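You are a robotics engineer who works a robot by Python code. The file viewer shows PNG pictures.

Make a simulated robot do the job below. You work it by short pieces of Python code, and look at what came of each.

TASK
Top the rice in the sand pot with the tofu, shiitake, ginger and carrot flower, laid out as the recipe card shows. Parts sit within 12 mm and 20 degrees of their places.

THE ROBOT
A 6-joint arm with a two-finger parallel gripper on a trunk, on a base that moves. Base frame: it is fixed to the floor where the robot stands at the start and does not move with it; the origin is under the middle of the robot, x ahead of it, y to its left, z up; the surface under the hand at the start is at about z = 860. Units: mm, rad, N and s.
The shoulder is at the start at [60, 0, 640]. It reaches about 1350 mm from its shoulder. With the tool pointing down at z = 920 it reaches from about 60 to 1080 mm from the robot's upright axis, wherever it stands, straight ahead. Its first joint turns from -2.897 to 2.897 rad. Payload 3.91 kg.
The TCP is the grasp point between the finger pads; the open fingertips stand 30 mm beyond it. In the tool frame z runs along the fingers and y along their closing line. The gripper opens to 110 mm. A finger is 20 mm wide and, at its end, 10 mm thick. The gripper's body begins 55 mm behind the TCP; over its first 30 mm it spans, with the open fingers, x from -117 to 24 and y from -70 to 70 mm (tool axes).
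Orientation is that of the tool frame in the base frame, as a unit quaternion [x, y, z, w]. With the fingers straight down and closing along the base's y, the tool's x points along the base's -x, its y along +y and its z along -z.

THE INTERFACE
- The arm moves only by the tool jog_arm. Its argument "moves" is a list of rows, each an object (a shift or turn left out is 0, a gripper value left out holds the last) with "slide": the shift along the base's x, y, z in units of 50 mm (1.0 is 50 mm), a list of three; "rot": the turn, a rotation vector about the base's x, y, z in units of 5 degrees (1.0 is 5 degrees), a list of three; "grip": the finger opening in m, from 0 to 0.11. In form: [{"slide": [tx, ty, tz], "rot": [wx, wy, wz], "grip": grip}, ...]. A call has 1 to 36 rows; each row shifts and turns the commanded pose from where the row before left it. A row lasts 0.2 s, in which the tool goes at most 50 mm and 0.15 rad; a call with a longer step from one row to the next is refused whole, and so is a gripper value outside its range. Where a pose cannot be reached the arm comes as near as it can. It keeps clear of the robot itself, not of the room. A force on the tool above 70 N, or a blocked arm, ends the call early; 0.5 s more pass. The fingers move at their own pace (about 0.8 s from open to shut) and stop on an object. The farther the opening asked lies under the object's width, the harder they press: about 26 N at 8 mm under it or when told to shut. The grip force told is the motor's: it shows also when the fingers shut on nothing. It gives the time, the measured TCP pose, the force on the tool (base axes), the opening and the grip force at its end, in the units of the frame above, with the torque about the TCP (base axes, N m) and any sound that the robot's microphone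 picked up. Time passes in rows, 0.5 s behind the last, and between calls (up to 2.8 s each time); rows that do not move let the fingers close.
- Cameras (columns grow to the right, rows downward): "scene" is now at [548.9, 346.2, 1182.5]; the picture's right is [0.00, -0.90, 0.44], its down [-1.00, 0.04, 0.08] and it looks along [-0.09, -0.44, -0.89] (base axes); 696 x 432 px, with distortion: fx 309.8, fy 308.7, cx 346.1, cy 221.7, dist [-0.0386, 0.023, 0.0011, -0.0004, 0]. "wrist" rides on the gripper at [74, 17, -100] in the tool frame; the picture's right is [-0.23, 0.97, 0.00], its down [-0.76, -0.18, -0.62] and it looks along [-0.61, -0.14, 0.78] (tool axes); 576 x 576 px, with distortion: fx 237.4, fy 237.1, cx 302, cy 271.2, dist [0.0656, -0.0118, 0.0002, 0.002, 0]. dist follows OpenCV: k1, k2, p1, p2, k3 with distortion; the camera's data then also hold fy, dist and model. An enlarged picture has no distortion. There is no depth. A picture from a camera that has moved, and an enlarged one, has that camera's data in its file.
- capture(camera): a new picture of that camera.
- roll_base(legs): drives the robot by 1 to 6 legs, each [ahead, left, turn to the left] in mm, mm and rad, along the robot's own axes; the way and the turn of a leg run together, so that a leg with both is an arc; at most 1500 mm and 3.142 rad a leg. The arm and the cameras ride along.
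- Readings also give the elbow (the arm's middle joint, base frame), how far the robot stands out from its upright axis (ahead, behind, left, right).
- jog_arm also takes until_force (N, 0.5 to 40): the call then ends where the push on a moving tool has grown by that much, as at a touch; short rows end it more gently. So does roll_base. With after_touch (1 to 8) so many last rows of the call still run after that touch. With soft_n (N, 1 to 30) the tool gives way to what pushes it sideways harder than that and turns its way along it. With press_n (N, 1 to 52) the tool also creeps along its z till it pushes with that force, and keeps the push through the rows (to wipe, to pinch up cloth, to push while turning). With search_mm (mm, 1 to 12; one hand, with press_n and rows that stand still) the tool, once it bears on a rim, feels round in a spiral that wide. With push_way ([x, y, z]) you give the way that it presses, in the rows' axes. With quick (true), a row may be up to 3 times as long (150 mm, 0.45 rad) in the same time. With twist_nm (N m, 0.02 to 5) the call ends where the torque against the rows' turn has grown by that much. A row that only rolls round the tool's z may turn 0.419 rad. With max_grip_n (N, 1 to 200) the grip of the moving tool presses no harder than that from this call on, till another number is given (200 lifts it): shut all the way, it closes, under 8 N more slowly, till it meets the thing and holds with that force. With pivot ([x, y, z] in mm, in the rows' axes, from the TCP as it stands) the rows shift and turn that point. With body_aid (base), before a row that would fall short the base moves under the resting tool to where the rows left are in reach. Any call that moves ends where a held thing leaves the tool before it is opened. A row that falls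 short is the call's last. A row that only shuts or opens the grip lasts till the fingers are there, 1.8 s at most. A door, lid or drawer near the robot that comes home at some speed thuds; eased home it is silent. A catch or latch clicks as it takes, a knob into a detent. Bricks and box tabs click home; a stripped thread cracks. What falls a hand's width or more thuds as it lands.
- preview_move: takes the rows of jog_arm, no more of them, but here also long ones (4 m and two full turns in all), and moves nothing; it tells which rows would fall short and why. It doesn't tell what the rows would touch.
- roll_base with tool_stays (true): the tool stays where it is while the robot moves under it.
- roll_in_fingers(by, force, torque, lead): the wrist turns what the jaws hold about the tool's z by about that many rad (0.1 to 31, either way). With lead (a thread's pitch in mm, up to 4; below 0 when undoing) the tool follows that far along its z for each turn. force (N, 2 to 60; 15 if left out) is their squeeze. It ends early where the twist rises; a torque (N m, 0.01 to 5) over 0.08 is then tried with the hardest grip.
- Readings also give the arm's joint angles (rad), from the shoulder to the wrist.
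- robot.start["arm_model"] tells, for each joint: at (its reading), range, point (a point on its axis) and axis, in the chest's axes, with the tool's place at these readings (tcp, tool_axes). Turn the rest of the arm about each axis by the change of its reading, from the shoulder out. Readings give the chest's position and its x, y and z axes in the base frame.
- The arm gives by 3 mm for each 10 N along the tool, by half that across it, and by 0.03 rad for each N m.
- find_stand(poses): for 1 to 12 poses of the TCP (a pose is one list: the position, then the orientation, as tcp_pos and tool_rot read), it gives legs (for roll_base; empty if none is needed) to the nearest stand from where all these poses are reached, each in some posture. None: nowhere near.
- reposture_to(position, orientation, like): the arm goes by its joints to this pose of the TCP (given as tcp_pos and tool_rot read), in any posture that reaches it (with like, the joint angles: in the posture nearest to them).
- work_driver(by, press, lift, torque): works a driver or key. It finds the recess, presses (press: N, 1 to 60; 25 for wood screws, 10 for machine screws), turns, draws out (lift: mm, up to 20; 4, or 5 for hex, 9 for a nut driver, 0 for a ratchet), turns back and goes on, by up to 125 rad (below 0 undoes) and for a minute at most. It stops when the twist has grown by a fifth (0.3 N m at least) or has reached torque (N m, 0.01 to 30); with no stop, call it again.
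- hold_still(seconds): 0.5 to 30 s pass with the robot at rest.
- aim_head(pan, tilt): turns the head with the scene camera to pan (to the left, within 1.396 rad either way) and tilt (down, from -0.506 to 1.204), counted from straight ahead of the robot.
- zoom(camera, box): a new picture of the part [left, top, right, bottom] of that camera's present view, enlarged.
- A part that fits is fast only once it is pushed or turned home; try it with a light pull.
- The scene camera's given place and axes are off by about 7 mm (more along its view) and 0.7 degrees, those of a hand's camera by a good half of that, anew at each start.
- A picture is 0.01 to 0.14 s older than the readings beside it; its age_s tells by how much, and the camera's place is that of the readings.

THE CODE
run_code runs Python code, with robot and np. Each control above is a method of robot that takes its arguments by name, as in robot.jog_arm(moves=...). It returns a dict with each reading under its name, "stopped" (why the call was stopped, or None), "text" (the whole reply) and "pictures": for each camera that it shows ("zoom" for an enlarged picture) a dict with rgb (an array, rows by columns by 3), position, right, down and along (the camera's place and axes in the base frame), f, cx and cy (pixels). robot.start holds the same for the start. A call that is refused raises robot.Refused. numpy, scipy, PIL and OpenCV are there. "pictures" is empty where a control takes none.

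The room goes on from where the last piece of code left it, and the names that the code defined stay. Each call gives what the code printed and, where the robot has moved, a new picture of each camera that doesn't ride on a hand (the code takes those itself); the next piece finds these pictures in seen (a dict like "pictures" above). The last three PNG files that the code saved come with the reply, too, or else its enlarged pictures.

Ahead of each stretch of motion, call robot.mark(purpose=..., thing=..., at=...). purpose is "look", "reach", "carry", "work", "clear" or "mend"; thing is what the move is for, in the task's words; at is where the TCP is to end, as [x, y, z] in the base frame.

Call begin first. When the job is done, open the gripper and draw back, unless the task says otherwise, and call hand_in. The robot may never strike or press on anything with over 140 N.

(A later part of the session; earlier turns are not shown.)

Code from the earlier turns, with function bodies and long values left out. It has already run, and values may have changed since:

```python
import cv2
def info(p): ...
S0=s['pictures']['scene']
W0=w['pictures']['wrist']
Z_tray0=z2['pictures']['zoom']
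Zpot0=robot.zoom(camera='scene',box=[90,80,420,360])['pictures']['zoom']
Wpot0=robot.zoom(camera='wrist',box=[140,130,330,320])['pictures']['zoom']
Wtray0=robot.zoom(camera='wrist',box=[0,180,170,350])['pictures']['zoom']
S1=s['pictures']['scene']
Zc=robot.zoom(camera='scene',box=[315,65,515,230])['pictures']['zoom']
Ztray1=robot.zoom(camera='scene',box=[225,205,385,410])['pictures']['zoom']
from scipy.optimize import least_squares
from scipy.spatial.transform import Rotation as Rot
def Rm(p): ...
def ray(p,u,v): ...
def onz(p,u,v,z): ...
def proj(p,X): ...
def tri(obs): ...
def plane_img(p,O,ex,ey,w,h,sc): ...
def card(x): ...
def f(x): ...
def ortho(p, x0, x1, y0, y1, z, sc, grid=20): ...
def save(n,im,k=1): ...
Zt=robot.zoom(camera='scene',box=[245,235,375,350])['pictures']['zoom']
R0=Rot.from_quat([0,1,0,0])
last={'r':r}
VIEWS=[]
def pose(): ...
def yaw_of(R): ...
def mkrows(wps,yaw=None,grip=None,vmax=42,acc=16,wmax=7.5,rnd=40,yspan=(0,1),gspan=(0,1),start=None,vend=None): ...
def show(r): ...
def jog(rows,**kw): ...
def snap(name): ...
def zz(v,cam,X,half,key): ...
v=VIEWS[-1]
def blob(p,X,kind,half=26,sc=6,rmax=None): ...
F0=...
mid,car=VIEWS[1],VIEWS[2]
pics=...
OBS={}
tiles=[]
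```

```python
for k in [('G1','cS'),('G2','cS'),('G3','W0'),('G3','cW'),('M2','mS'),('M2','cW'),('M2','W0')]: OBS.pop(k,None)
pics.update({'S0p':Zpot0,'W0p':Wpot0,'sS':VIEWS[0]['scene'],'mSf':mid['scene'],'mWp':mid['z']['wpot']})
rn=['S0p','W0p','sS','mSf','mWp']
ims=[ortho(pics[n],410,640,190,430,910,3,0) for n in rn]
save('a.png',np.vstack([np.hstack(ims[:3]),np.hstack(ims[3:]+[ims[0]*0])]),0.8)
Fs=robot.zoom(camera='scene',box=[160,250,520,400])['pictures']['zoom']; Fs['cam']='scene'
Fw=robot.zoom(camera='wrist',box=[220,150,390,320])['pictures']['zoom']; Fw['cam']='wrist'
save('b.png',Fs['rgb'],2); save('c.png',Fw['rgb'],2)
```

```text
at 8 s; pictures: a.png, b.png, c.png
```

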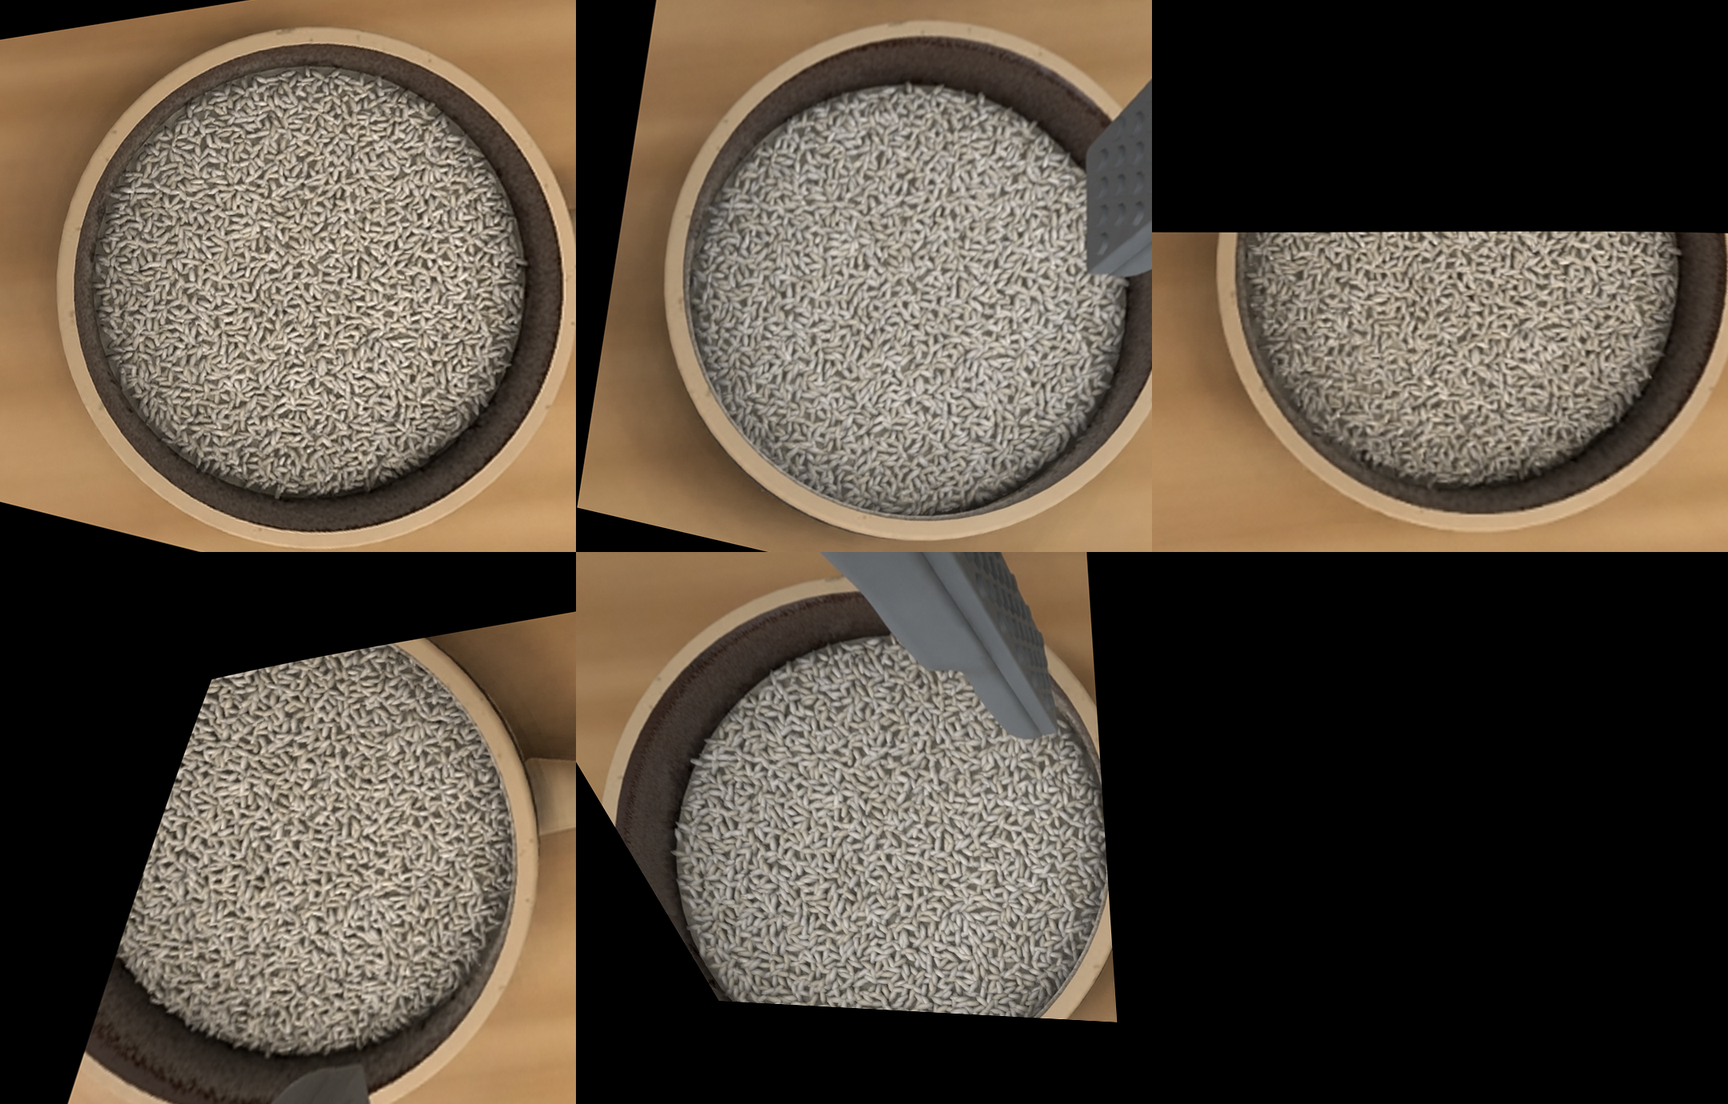

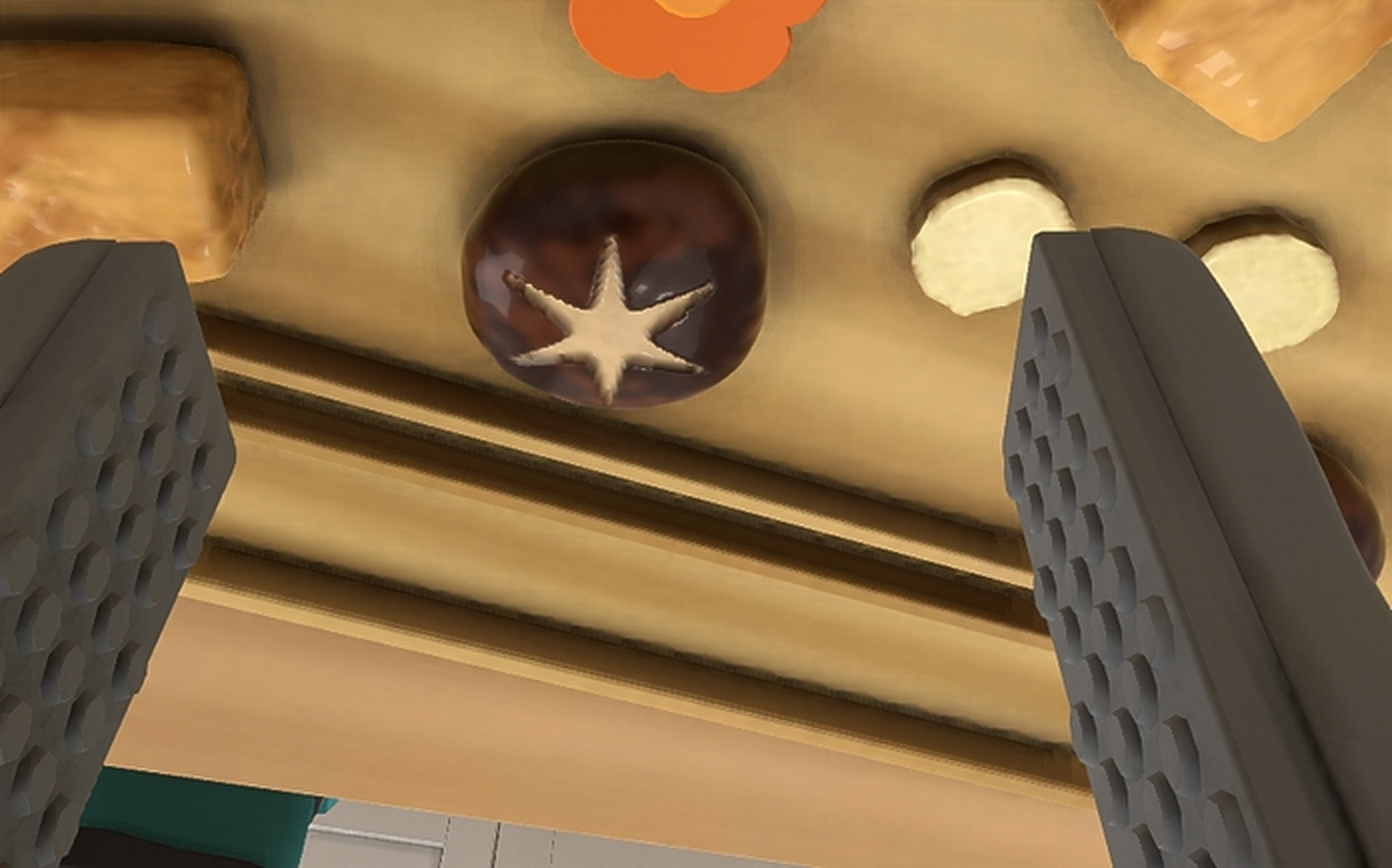

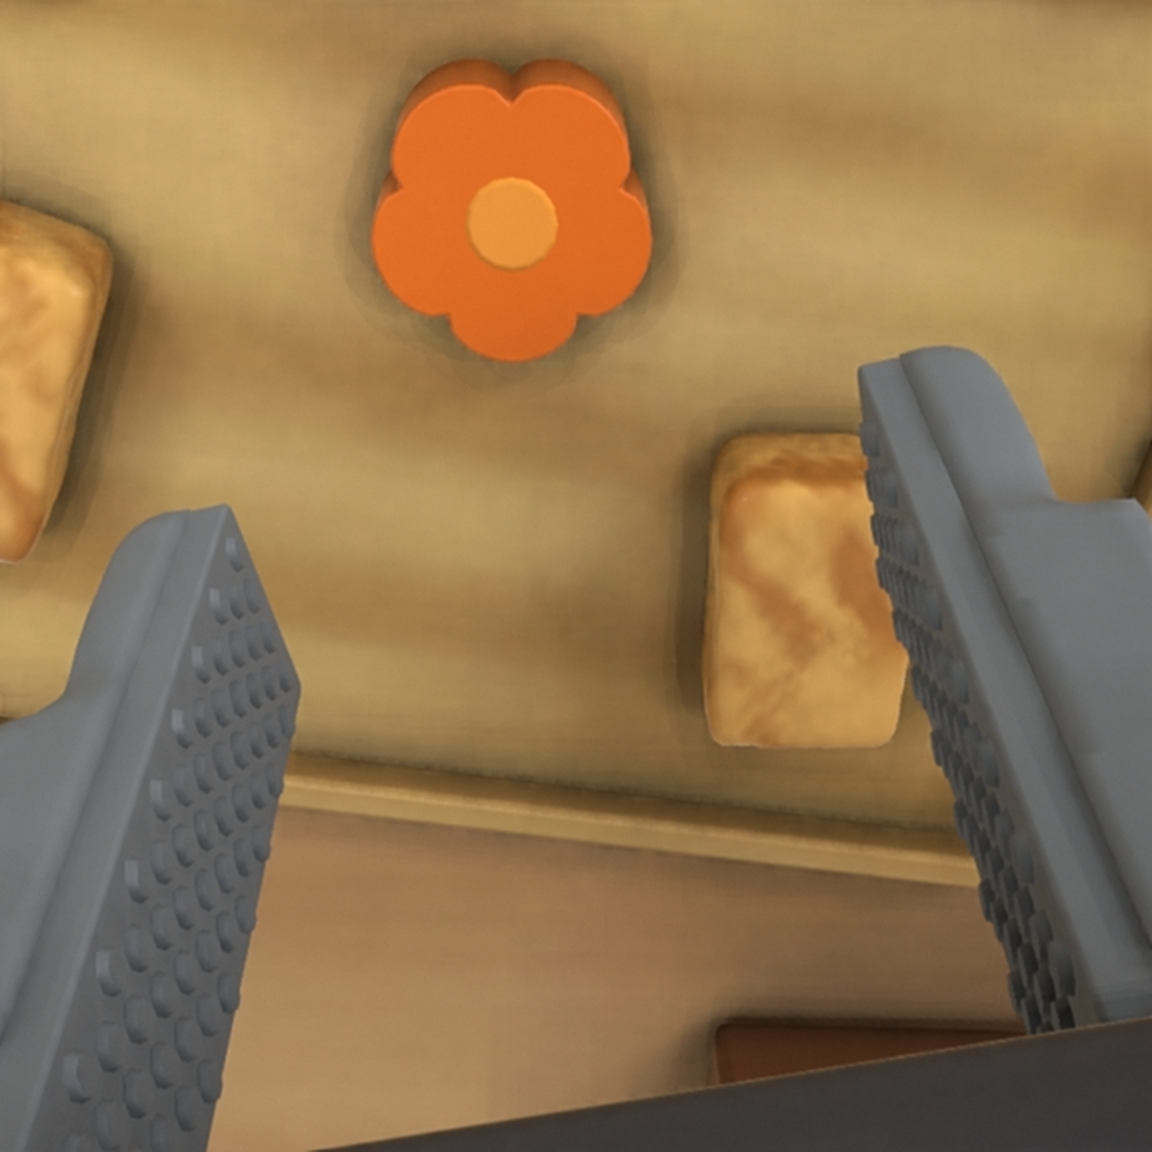

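```python
def px(u,v,k): return np.array([(u+.5)/k-.5,(v+.5)/k-.5])
sift=cv2.SIFT_create(3000)
def ricematch(pa,pb,z=910,box=(410,640,190,430),sc=4,nmax=25):
    out=[]
    I=[cv2.cvtColor(ortho(p,*box,z,sc,0),cv2.COLOR_RGB2GRAY) for p in (pa,pb)]
    I=[cv2.GaussianBlur(i,(0,0),1.2) for i in I]
    (ka,da),(kb,db)=[sift.detectAndCompute(i,None) for i in I]
    ms=[m for m,n in cv2.BFMatcher().knnMatch(da,db,k=2) if m.distance<0.85*n.distance]
    A=np.array([ka[m.queryIdx].pt for m in ms]);B=np.array([kb[m.trainIdx].pt for m in ms])
    ok=np.linalg.norm(A-B,axis=1)<30*sc; A,B=A[ok],B[ok]
    if len(A)<10: return None,0
    Hh,inl=cv2.findHomography(A,B,cv2.RANSAC,5.0)
    inl=inl.ravel()>0
    return (Hh,A[inl],B[inl],I),int(inl.sum())
box=(410,640,190,430); sc=4
def b2w(q,z=910): return np.array([box[1]-q[1]/sc,box[3]-q[0]/sc,z])
ref='S0p'; RICE={}
gp=[np.array([x,y],float) for x in range(200,860,70) for y in range(140,800,70)]
for n in rn[1:]:
    res,k=ricematch(pics[ref],pics[n]); print(n,k)
    if k<15: continue
    Hh,A,B,I=res
    Iw=cv2.warpPerspective(I[1],Hh,I[0].shape[::-1],flags=cv2.INTER_LINEAR|cv2.WARP_INVERSE_MAP)
    c=0
    for j,g in enumerate(gp):
        if np.hypot(*(b2w(g)[:2]-[522,301]))>78: continue
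        x,y=int(g[0]),int(g[1]); T=I[0][y-24:y+25,x-24:x+25]; Sx=Iw[y-32:y+33,x-32:x+33]
        if Sx.min()==0: continue
        cc=cv2.matchTemplate(Sx,T,cv2.TM_CCOEFF_NORMED); _,mx,_,l=cv2.minMaxLoc(cc)
        if mx<0.55 or not(0<l[0]<16 and 0<l[1]<16): continue
        dx=.5*(cc[l[1],l[0]-1]-cc[l[1],l[0]+1])/(cc[l[1],l[0]-1]-2*mx+cc[l[1],l[0]+1]); dy=.5*(cc[l[1]-1,l[0]]-cc[l[1]+1,l[0]])/(cc[l[1]-1,l[0]]-2*mx+cc[l[1]+1,l[0]])
        q=cv2.perspectiveTransform(np.array([[[x+l[0]-8+dx,y+l[1]-8+dy]]]),Hh)[0,0]
        OBS[('r%d'%j,ref)]=proj(pics[ref],b2w(g))[0]; OBS[('r%d'%j,n)]=proj(pics[n],b2w(q))[0]; c+=1
    print('  pts',c)
pics['mWf']=mid['wrist']
# tray corners (outer top) and chopstick ends
OBS[('tc1','mSf')]=px(677,380,1.5); OBS[('tc1','mWf')]=px(259,96,1.5); OBS[('tc1','S0')]=np.array([194.,408]); OBS[('tc1','W0')]=np.array([287.,65])
FING=[(Fs,car,52.1,-1,1,px(172,241,2)),(Fs,car,52.1,1,1,px(237,460,2)),(Fs,car,52.1,-1,-1,px(1035,232,2)),(Fs,car,52.1,1,-1,px(1001,455,2)),
(Fw,car,52.1,1,-1,px(229,504,2)),(Fw,car,52.1,-1,-1,px(301,688,2)),(Fw,car,52.1,1,1,px(858,366,2))]
s2=VIEWS[0]
for vv,op,cam,L in [(s2,110,'scene',[(-1,1,135,418),(1,1,177,500),(-1,-1,829,409),(1,-1,796,492)]),(mid,69.8,'scene',[(-1,1,255,415),(1,1,284,499),(-1,-1,700,411),(1,-1,684,497)]),(s2,110,'wrist',[(1,-1,309,353),(-1,-1,330,394),(1,1,603,289),(-1,1,602,338)]),(mid,69.8,'wrist',[(1,-1,358,343),(-1,-1,376,381),(1,1,546,301)])]:
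    for a,b,u_,v_ in L: FING.append((vv[cam],vv,op,a,b,px(u_,v_,1.5)))
for k in [k for k in OBS if k[0]=='tc1']: OBS.pop(k)
grp={'S0':0,'S0p':0,'W0':0,'W0p':0,'S1':1,'sS':1,'mS':2,'mW':2,'mSf':2,'mWp':2,'mWf':2,'cS':3,'cW':3}
CAL={'scene':np.zeros(6),'wrist':np.zeros(6)}
def fix(p,cal=None,dv=None):
    c=(CAL if cal is None else cal)[p['cam']]; R=Rm(p); q=dict(p)
    pos=np.array(p['position'])+R@c[:3]; R2=R@Rot.from_rotvec(c[3:]).as_matrix()
    if dv is not None: pos=pos+dv[:3]; R2=Rot.from_rotvec(dv[3:]).as_matrix()@R2
    q['position']=pos;q['right'],q['down'],q['along']=R2.T; return q
def bundle(verbose=True):
    names=sorted({k for k,_ in OBS}); names=[k for k in names if sum(1 for a,_ in OBS if a==k)>=2]
    X0=np.array([tri([(fix(pics[n]),*OBS[(a,n)]) for a,n in OBS if a==k])[0] for k in names]); ng=max(grp.values())+1
    idx={k:i for i,k in enumerate(names)}
    by={n:[(idx[a],OBS[(a,m)]) for a,m in OBS if m==n and a in idx] for n in pics}; by={n:(np.array([i for i,_ in L]),np.array([o for _,o in L])) for n,L in by.items() if L}
    def un(x): return {'scene':x[:6],'wrist':x[6:12]},x[12:15],x[15:15+6*ng].reshape(-1,6),x[15+6*ng:].reshape(-1,3)
    def res(x,parts=False):
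        cal,fg,dv,X=un(x); out={}
        for n,(ii,oo) in by.items():
            p=fix(pics[n],cal,dv[grp[n]]); d=np.linalg.norm(X[ii]-p['position'],axis=1)[:,None]
            sg=np.array([0.5 if names[i][0]=='r' else 0.25 for i in ii])[:,None]
            out[n]=((proj(p,X[ii])-oo)/p['f']*d/sg).ravel()
        ff=[]
        for p,vv,op,a,b,o in FING:
            q=fix(p,cal); Xf=vv['tcp']+vv['rot'].apply([a*fg[0],b*(op/2+fg[1]),fg[2]])
            ff.append((proj(q,Xf)[0]-o)/q['f']*np.linalg.norm(Xf-q['position'])/0.4)
        out['fing']=np.concatenate(ff)
        out['prior']=np.r_[cal['scene']/([5,5,8]+[.012]*3),cal['wrist']/([3,3,5]+[.007]*3),(fg-[10,0.5,30])/[1,1,0.7],(dv/([.5]*3+[.002]*3)).ravel()]
        return out if parts else np.concatenate(list(out.values()))
    x0=np.r_[CAL['scene'],CAL['wrist'],10,.5,30,np.zeros(6*ng),X0.ravel()]
    o=least_squares(res,x0,loss='soft_l1',f_scale=2,x_scale='jac',max_nfev=30)
    cal,fg,dv,X=un(o.x); CAL.update(cal)
    cov=np.linalg.inv(o.jac.T@o.jac); sd=np.sqrt(np.diag(cov))
    print({k:np.round(np.r_[c[:3],np.degrees(c[3:])],2) for k,c in cal.items()},fg.round(2)); print(np.round(dv*([1]*3+[1000]*3),2))
    print({n:round(float(np.sqrt(np.mean(e**2))),2) for n,e in res(o.x,True).items()})
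    PT=dict(zip(names,X))
    for k in names:
        if k[0]!='r': print(k,PT[k].round(1),sd[15+6*ng+3*idx[k]:][:3].round(1))
    Rr=np.array([PT[k] for k in names if k[0]=='r']); A=np.c_[Rr[:,:2]-Rr[:,:2].mean(0),np.ones(len(Rr))]; co=np.linalg.lstsq(A,Rr[:,2],rcond=None)[0]; print('rice',co,np.std(A@co-Rr[:,2]))
    return PT,dv
PT,DV=bundle()
```

```text
W0p 763
  pts 59
sS 497
  pts 32
mSf 391
  pts 51
mWp 635
  pts 52
{'scene': array([ 6.68,  1.43,  4.88, -0.26, -0.11,  0.65]), 'wrist': array([-0.72,  0.24,  9.15, -0.42,  0.31,  0.03])} [ 9.7   1.18 31.02]
[[-0.32  0.57 -0.27  3.4   0.58  0.52]
 [-1.28  0.24 -0.3   3.6  -0.96  2.19]
 [ 0.46  0.18 -0.25  0.55  3.14  0.33]
 [ 1.09 -0.47  0.46  1.15  0.91  2.54]]
{'S0': 11.3, 'S1': 4.56, 'W0': 0.31, 'mS': 0.54, 'mW': 0.43, 'cS': 0.48, 'cW': 0.62, 'S0p': 0.27, 'W0p': 0.23, 'sS': 0.16, 'mSf': 0.11, 'mWp': 0.17, 'fing': 1.24, 'prior': 1.02}
C [597.4 -45.2 877.3] [0.6 0.6 0.7]
G1 [ 569.  -101.6  869.8] [0.7 0.7 0.8]
G2 [ 574.5 -142.1  869.8] [0.7 0.7 0.8]
G3 [ 550.1 -219.   869.8] [0.8 1.  0.9]
M1 [545.2 -52.5 881.9] [0.6 0.6 0.7]
M2 [537.4 -78.  941.6] [0.6 1.  1. ]
M3 [ 617.5 -212.5  881.9] [0.7 0.8 0.8]
rice [ 9.87757694e-04 -6.59746687e-04  9.10311349e+02] 0.07993052426030739
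at 8 s; pictures: none, as the robot has not moved
```

```python
for k in [k for k in OBS if k[0]=='M2']: print(k,OBS.pop(k))
PT,DV=bundle()
def fx(n): return fix(pics[n],None,DV[grp[n]])
a=ortho(fx('cW'),480,690,-250,60,880,3); b=ortho(fx('cS'),480,690,-250,60,880,3); c=ortho(fx('mW'),480,690,-250,60,880,3); d=ortho(fx('S1'),480,690,-250,60,880,3)
save('a.png',np.vstack([np.hstack([a,b]),np.hstack([c,d])]))
```

```text
('M2', 'S0') [427.29444537 293.51007205]
('M2', 'S1') [500.952044   348.74322587]
('M2', 'mW') [ 22.5985324  248.32921551]
{'scene': array([ 6.96,  1.72,  4.85, -0.36, -0.24,  0.65]), 'wrist': array([-0.85,  0.98,  9.5 , -0.23,  0.37,  0.1 ])} [ 9.64  0.94 30.43]
[[-0.48 -0.05 -0.51  0.92 -1.48  0.13]
 [-0.29 -0.5  -0.13  2.04  0.12  1.43]
 [ 0.37  0.19 -0.17 -1.45  2.95  0.22]
 [ 0.4   0.33  1.13  1.28  1.38  1.74]]
{'S0': 0.39, 'S1': 0.22, 'W0': 0.41, 'mS': 0.66, 'mW': 0.36, 'cS': 0.5, 'cW': 0.51, 'S0p': 0.24, 'W0p': 0.23, 'sS': 0.11, 'mSf': 0.12, 'mWp': 0.16, 'fing': 1.18, 'prior': 0.82}
C [596.5 -44.4 878.8] [0.5 0.6 0.8]
G1 [ 568.1 -100.3  871.4] [0.6 0.6 0.8]
G2 [ 573.5 -140.6  871.4] [0.6 0.7 0.9]
G3 [ 549.  -217.1  871.4] [0.7 1.  1. ]
M1 [544.5 -51.5 883.4] [0.5 0.6 0.8]
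M3 [ 616.2 -210.5  883.5] [0.6 0.8 0.9]
rice [-4.74910502e-04 -1.17459213e-03  9.11248168e+02] 0.08079442647325709
at 8 s; pictures: a.png
```

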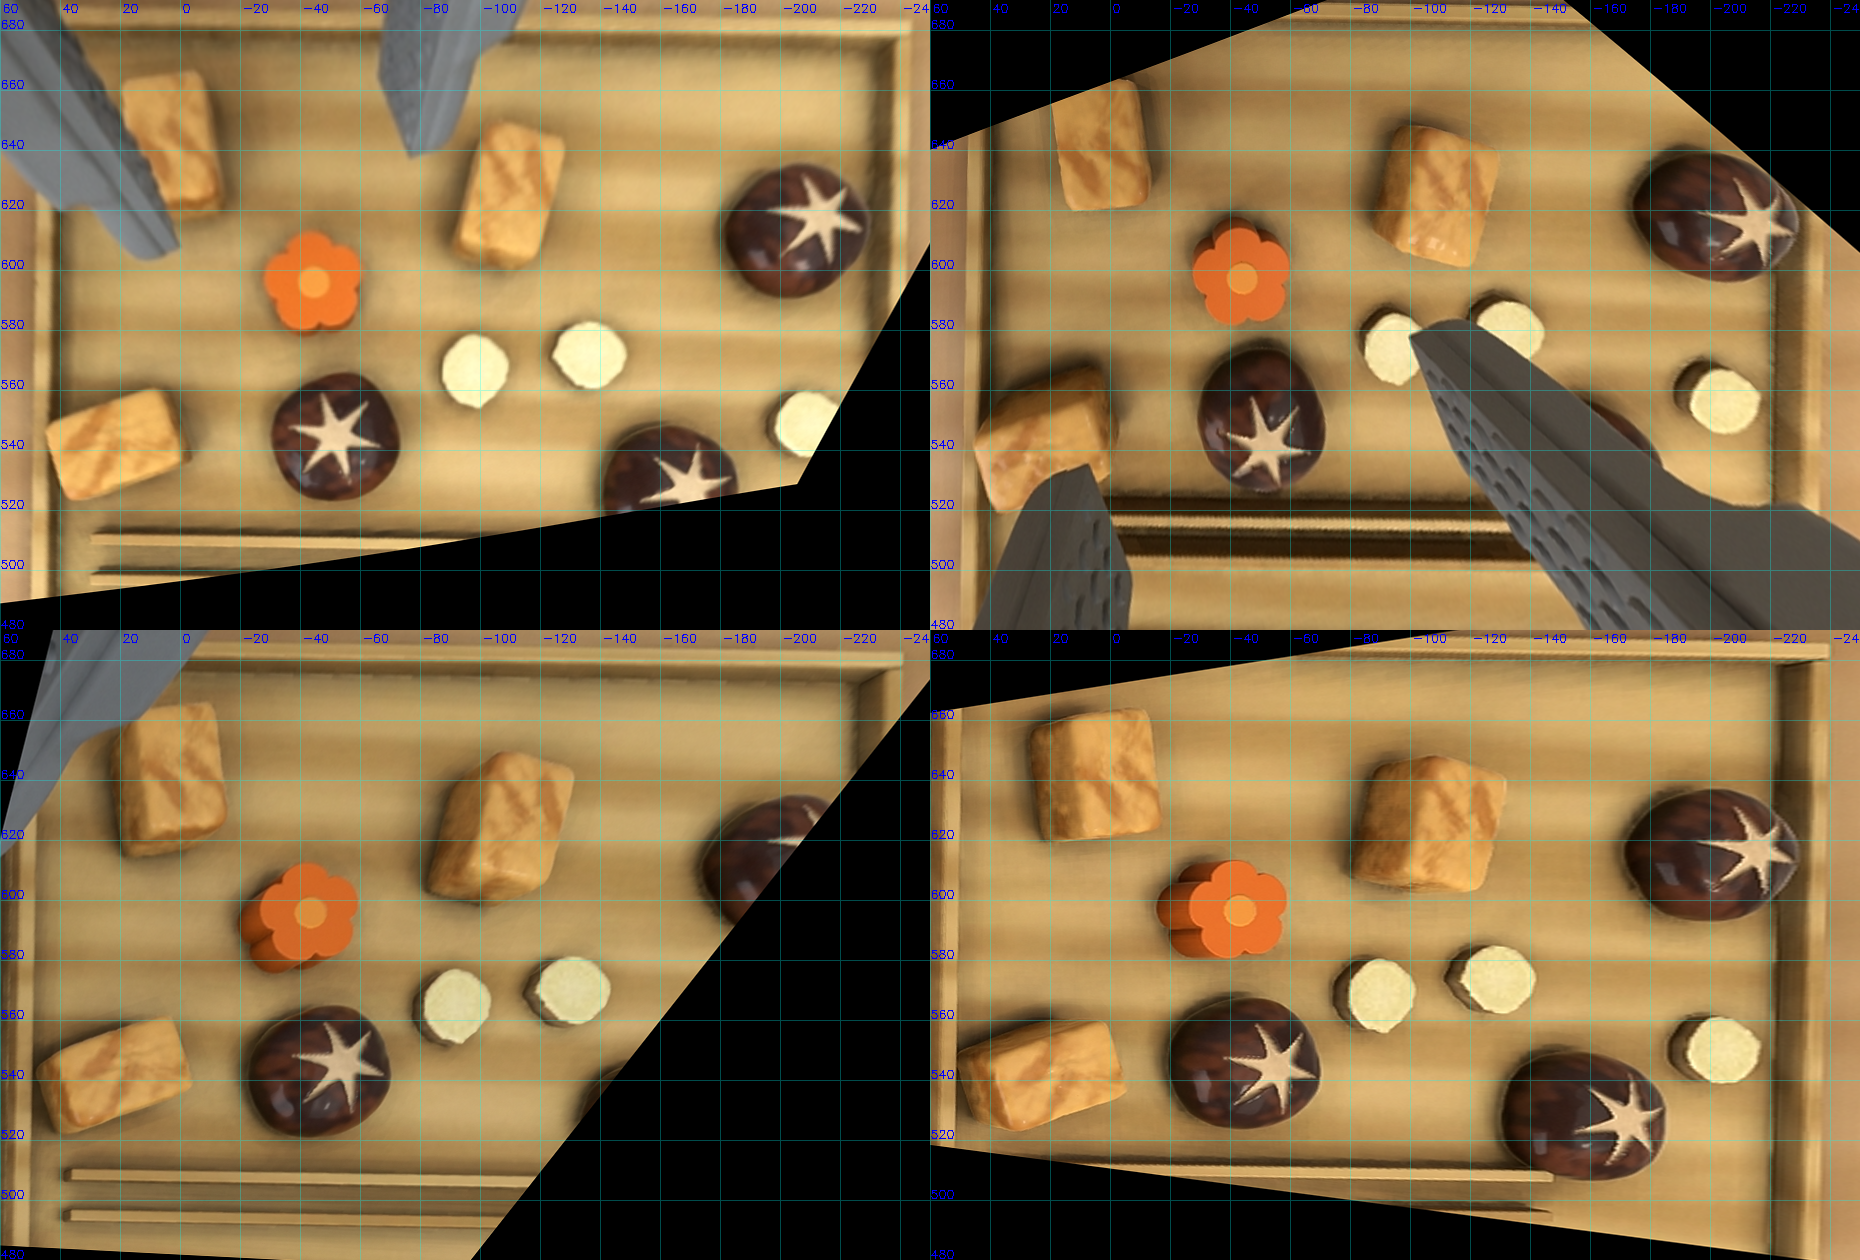

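```python
from scipy.ndimage import map_coordinates, gaussian_filter1d
def samp(p,X):
    q=proj(p,X); H,W=p['rgb'].shape[:2]
    ok=(q[:,0]>1)&(q[:,0]<W-2)&(q[:,1]>1)&(q[:,1]<H-2)
    return np.stack([map_coordinates(p['rgb'][...,c].astype(float),[q[:,1],q[:,0]],order=1) for c in range(3)],1),ok
E=[]
for n in rn:
    p=fx(n)
    for a in np.radians(np.arange(0,360,5)):
        rr=np.arange(84,104,0.2); X=np.c_[521+rr*np.cos(a),303+rr*np.sin(a),np.full(len(rr),933.)]
        c,ok=samp(p,X)
        if not ok.all(): continue
        g=gaussian_filter1d(c[:,0]-c[:,2],2,order=1); i=np.argmax(g)
        if g[i]>2.5 and 5<i<len(rr)-8 and c[i+7,0]-c[i+7,2]>45 and c[i-5,0]<130: E.append((n,proj(p,X[i])[0]))
PF={n:fx(n) for n in rn}
RY=[(PF[n]['position'],ray(PF[n],*q)) for n,q in E]; Oo=np.array([a for a,b in RY]); Dd=np.array([b for a,b in RY])
def f(x):
    P=Oo+Dd*((x[2]-Oo[:,2])/Dd[:,2])[:,None]; return np.hypot(P[:,0]-x[0],P[:,1]-x[1])-x[3]
o=least_squares(f,[521,303,933,93],loss='soft_l1',f_scale=.3); print(len(E),o.x,np.median(abs(o.fun)))
PC=o.x[:2].copy(); ZR=o.x[2]
a=ortho(fx('S0p'),400,640,120,430,ZR,3); 
b=ortho(fix(mid['z']['shandle'],None,DV[2]),480,600,120,240,920,6,10); c=ortho(fx('mWf'),480,600,120,240,920,6,10)
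save('a.png',a); save('b.png',np.hstack([b,c]))
def carrot_ang(p,X):
    an=np.radians(np.arange(0,360,2)); out=[]
    for a in an:
        rr=np.arange(8,22,.1); c,ok=samp(p,np.c_[X[0]+rr*np.cos(a),X[1]+rr*np.sin(a),np.full(len(rr),X[2])])
        t=(c[:,0]-c[:,1]>85)&(c[:,0]>0.93*c[5,0]); out.append(rr[np.argmin(t)])
    out=np.array(out); F=(out*np.exp(1j*5*an)).mean(); return np.degrees(np.angle(F))/5,out.min(),out.max()
print(carrot_ang(fix(Fw,None,DV[3]),PT['C']),carrot_ang(fix(car['z']['s1'],None,DV[3]),PT['C']))
```

```text
165 [519.70001405 294.80940734 931.49089789  92.81771754] 0.17968992096982106
(np.float64(8.097074429629508), np.float64(13.199999999999982), np.float64(16.89999999999997)) (np.float64(8.093530846096892), np.float64(12.799999999999983), np.float64(16.999999999999968))
at 8 s; pictures: a.png, b.png
```

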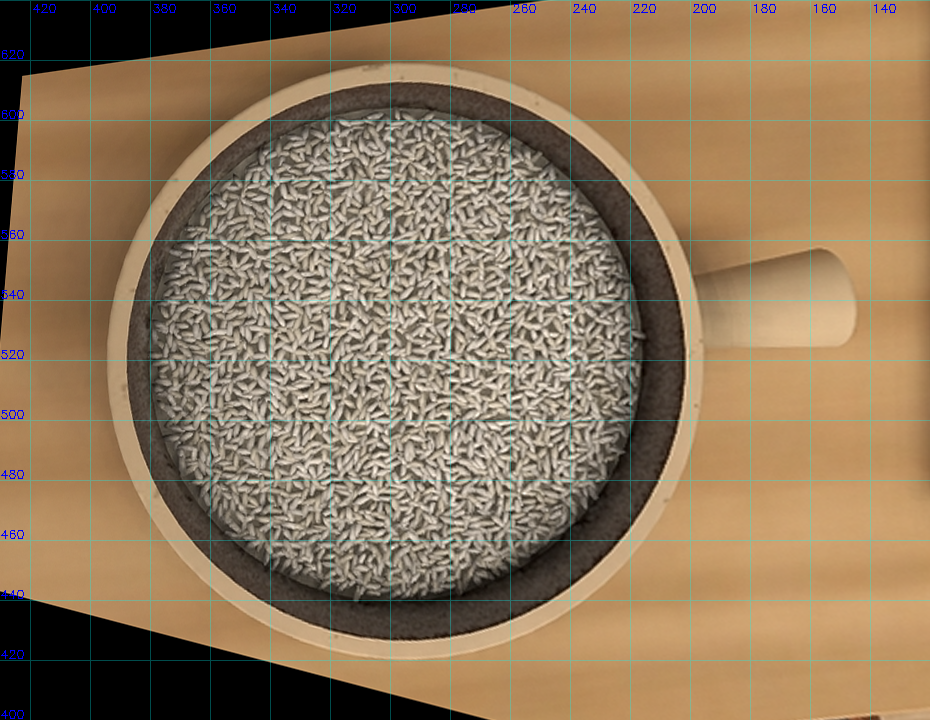

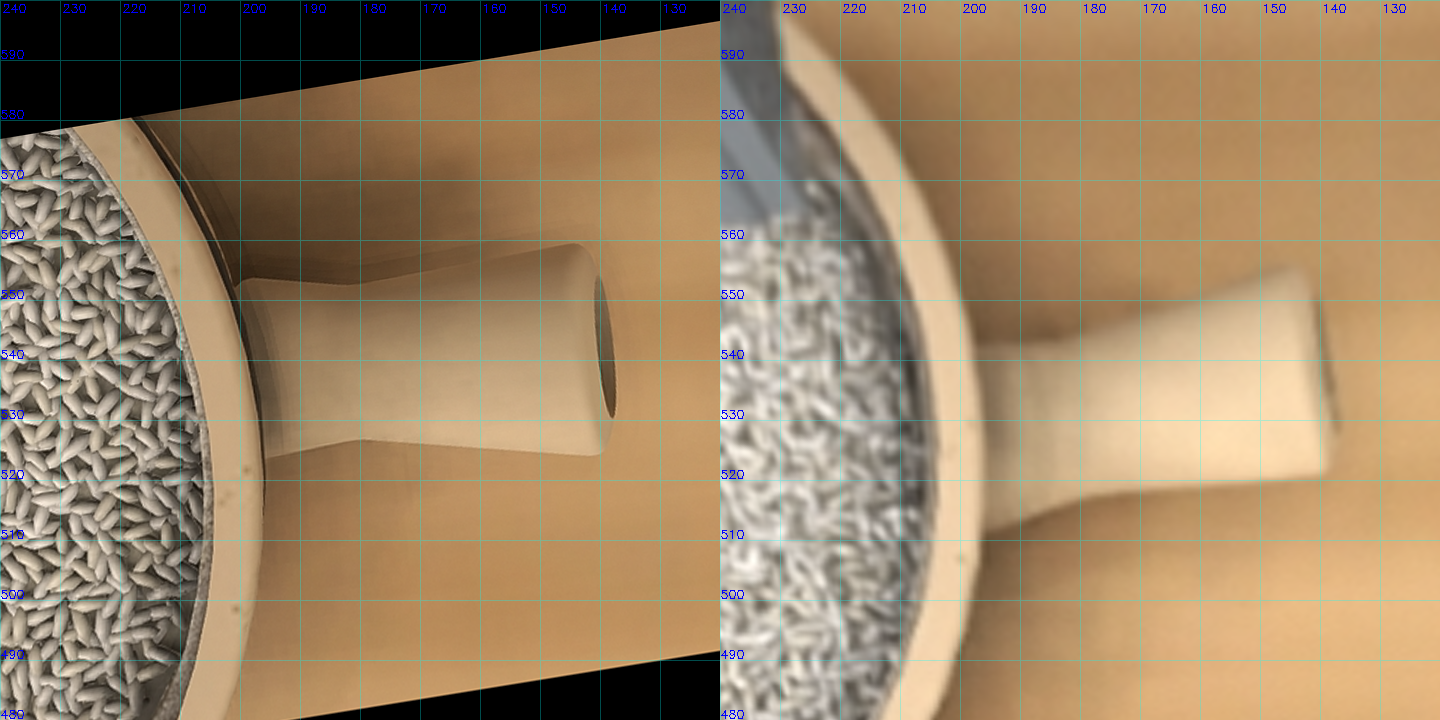

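```python
TH=-82.4; FLOOR=866.5; TIP=30.4
def U(a): return np.array([np.cos(np.radians(a)),np.sin(np.radians(a))])
def look(name,k=1.6,both=True):
    v=snap(name); v['scene']['cam']='scene'; v['wrist']['cam']='wrist'
    v['S']=fix(v['scene']); v['W']=fix(v['wrist'])
    return v
def closeup(v,fn='a.png'):
    X=v['tcp']+v['rot'].apply([0,0,28])
    a=robot.zoom(camera='scene',box=[130,150,510,388])['pictures']['zoom']; a['cam']='scene'
    b=robot.zoom(camera='wrist',box=[215,140,395,320])['pictures']['zoom']; b['cam']='wrist'
    v['cS']=fix(a); v['cW']=fix(b)
    A=cv2.resize(a['rgb'],(int(696*576/434),576),interpolation=cv2.INTER_CUBIC)
    save(fn,np.hstack([A,b['rgb']]))
g=np.r_[PT['C'][:2]+0.85*U(-63.9),FLOOR+3+TIP]
robot.mark(purpose='reach',thing='carrot flower',at=g.round(1).tolist())
r=jog(mkrows([[g[0],g[1],935],g],yaw=26.1,grip=46,vmax=25,acc=10,yspan=(0,.6)))
print(g); v=look('c_down'); closeup(v)
```

```text
t 9.6 tcp [596.6, -43.9, 898.5] yaw 25.8 [-0.223, 0.975, -0.002, -0.001] F [0.3, -0.1, 0.0] open 46.1 gf 0.0 stop None J [0.08, -0.075, 0.0, 1.967, -0.003, 1.246, -0.529]
[596.85608833 -45.11541248 899.9       ]
at 10 s; pictures: scene, a.png
```

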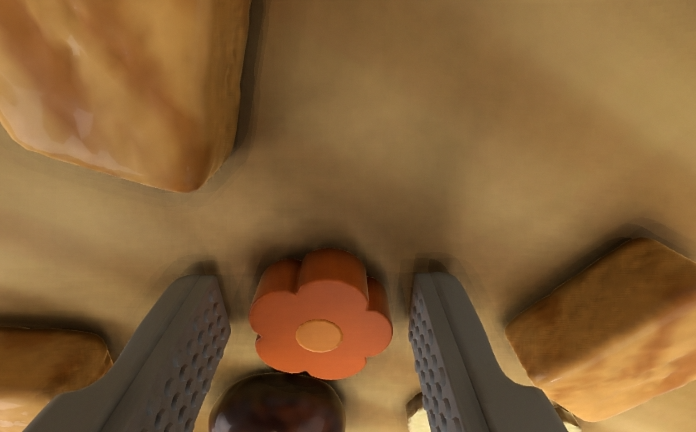

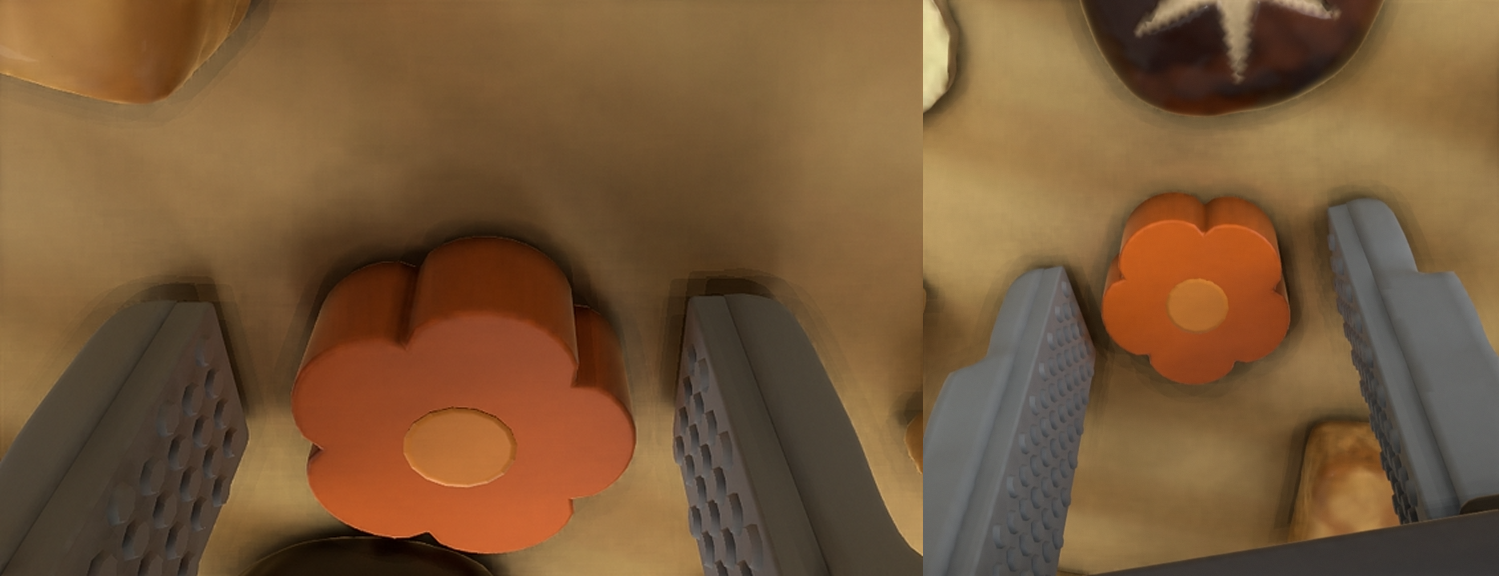

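```python
ST={'cmd':np.array([535,165,1060.])+(np.array([601,-38,975.])-[533.6,164.2,1060.9])+(g-[601.0,-40.0,975.8]),'err':[np.array([-1.4,-.8,.9]),np.array([-1.4,-2.8,1.7])]}
ST['err'].append(pose()[0]-ST['cmd']); print(ST)
ST['R']=Rot.from_euler('z',26.0,degrees=True)*R0
def est(): return ST['cmd']+np.mean(ST['err'][-4:],0),ST['R']
def jog(rows,**kw):
    r=robot.jog_arm(moves=rows,**kw); last['r']=r
    for x in rows:
        if 'grip' in x: last['g']=x['grip']*1000
        ST['cmd']=ST['cmd']+50*np.array(x.get('slide',[0,0,0])); ST['R']=Rot.from_rotvec(np.radians(5*np.array(x.get('rot',[0,0,0.]))))*ST['R']
    p,R=pose()
    if r['stopped']: ST['cmd']=p-np.mean(ST['err'][-4:],0); print(r['text'])
    elif any('slide' in x for x in rows): ST['err'].append(p-ST['cmd'])
    show(r); print('   err',(p-ST['cmd']).round(1),'rot err',np.degrees((R*ST['R'].inv()).as_rotvec()).round(2)); return r
def go(wps,**kw):
    j={k:kw.pop(k) for k in ('until_force','max_grip_n') if k in kw}
    return jog(mkrows(wps,start=est(),**kw),**j)
robot.mark(purpose='reach',thing='carrot flower',at=pose()[0].tolist())
r=jog([{'grip':0.0}],max_grip_n=7)
v=look('c_grip'); closeup(v)
def blobtri(v,X,kind,half=22):
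    X=np.array(X,float)
    for it in range(3):
        ob=[]
        for p in (v['cS'],v['cW']):
            Y,_=blob(p,X,kind,half=half); ob.append((p,*proj(p,Y)[0]))
        X,e=tri(ob)
    return X,e
X,e=blobtri(v,PT['C'],'disc'); print(X,e,'tool',v['rot'].inv().apply(X-v['tcp']), carrot_ang(v['cW'],X))
```

```text
{'cmd': array([598.25608833, -42.31541248, 898.2       ]), 'err': [array([-1.4, -0.8,  0.9]), array([-1.4, -2.8,  1.7]), array([-1.65608833, -1.58458752,  0.3       ])]}
t 11.1 tcp [597.5, -43.7, 898.2] yaw 25.8 [-0.223, 0.975, -0.002, -0.001] F [-0.7, 1.3, 1.1] open 31.2 gf 6.4 stop None J [0.079, -0.073, 0.0, 1.967, -0.003, 1.246, -0.529]
   err [-0.8 -1.4  0. ] rot err [-0.25  0.06 -0.23]
[591.8552905  -44.65448256 877.38455124] [0.7, 0.7] tool [ 5.43925587  1.66603631 20.82535733] (np.float64(2.833749214225095), np.float64(8.0), np.float64(18.099999999999966))
at 11 s; pictures: scene, a.png
```

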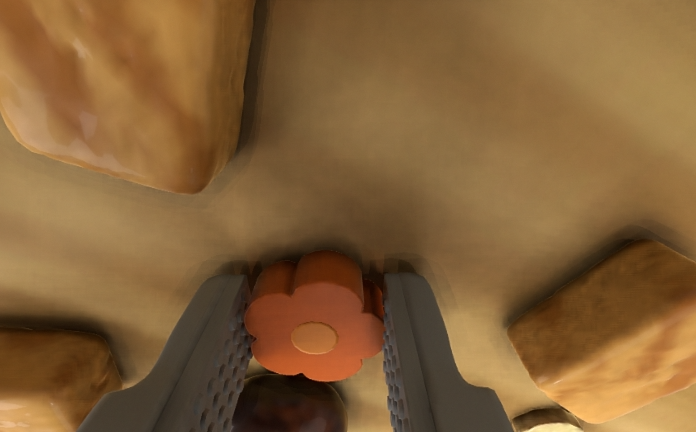

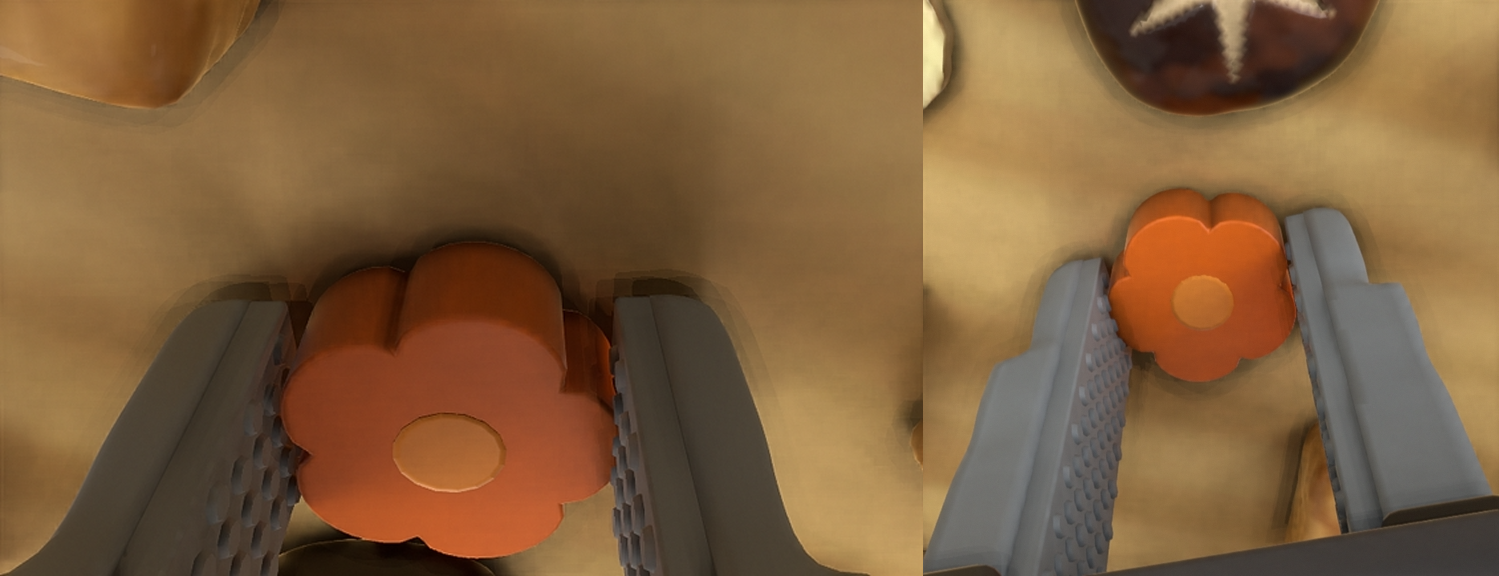

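```python
vd=VIEWS[-2]; vg=VIEWS[-1]
print(blobtri(vd,PT['C'],'disc'))
for u in (VIEWS[0],mid,car,vd,vg):
    for cam in ('scene','wrist'):
        p=u[cam]; print(u['name'],cam,u['rot'].inv().apply(p['position']-u['tcp']).round(1),u['rot'].inv().apply(p['along']).round(4),u['tcp'])
for u in (vd,vg):
    for k in ('S','W','cS','cW'):
        print(u['name'],k,blob(u[k],PT['C'],'disc',half=22)[0],u[k]['position'].round(1))
```

```text
(array([593.07181355, -45.82211925, 876.03313411]), [0.4, 0.4])
start2 scene [-60.3   0.1 -31.4] [ 0.4773 -0.002   0.8788] [ 447.9  390.4 1142.4]
start2 wrist [  73.6   17.5 -100.3] [-0.6062 -0.1434  0.7823] [ 447.9  390.4 1142.4]
mid scene [-59.9  -0.5 -31.5] [ 0.4782 -0.0009  0.8783] [ 533.6  164.2 1060.9]
mid wrist [  73.8   17.  -101.8] [-0.6068 -0.1403  0.7825] [ 533.6  164.2 1060.9]
carrot scene [-59.8  -0.1 -30.8] [4.764e-01 1.000e-04 8.793e-01] [601.  -40.  975.8]
carrot wrist [  74.5   17.4 -100.7] [-0.6093 -0.1409  0.7803] [601.  -40.  975.8]
c_down scene [-60.5  -0.2 -31.9] [ 0.4756 -0.0022  0.8797] [596.6 -43.9 898.5]
c_down wrist [  74.3   18.6 -100.4] [-0.6076 -0.1428  0.7813] [596.6 -43.9 898.5]
c_grip scene [-60.1   0.5 -32.1] [ 0.4759 -0.001   0.8795] [597.5 -43.7 898.2]
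c_grip wrist [  74.8   19.2 -100.6] [-0.6074 -0.1418  0.7817] [597.5 -43.7 898.2]
c_down S [596.53693802 -44.61820857 878.83138679] [650.8 -25.5 926.8]
c_down W [592.81528894 -44.78910221 878.83138679] [528.4 -58.4 992.2]
c_down cS [596.28404347 -45.06098392 878.83138679] [650.8 -25.5 926.8]
c_down cW [591.40952432 -45.76728009 878.83138679] [528.4 -58.4 992.2]
c_grip S [593.70431668 -44.44647424 878.83138679] [651.  -24.9 926.7]
c_grip W [591.0657003  -44.25287909 878.83138679] [528.6 -57.9 992.1]
c_grip cS [593.72019122 -44.72694771 878.83138679] [651.  -24.9 926.7]
c_grip cW [590.8437146  -44.1818725  878.83138679] [528.6 -57.9 992.1]
at 11 s; pictures: none, as the robot has not moved
```

```python
save('a.png',np.vstack([np.hstack([blob(u[k],PT['C'],'disc',half=30)[1] for k in ('S','W','cS','cW')]) for u in (vd,vg)]))
for i in range(3):
    b=robot.capture(camera='wrist'); a=robot.capture(camera='scene'); print(b['pictures']['wrist']['position'],b['pictures']['wrist']['along'],a['pictures']['scene']['position'],a['pictures']['scene']['along'],list(b.keys()))
```

```text
[521.9 -58.5 998.9] [ 0.6078  0.1329 -0.7829] [651.4 -17.  930.1] [-0.4291 -0.2116 -0.8781] ['stopped', 'text', 'taken', 'pictures']
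[521.9 -58.5 998.9] [ 0.6078  0.1329 -0.7829] [651.4 -17.  930.1] [-0.4291 -0.2116 -0.8781] ['stopped', 'text', 'taken', 'pictures']
[521.9 -58.5 998.9] [ 0.6078  0.1329 -0.7829] [651.4 -17.  930.1] [-0.4291 -0.2116 -0.8781] ['stopped', 'text', 'taken', 'pictures']
at 11 s; pictures: a.png
```

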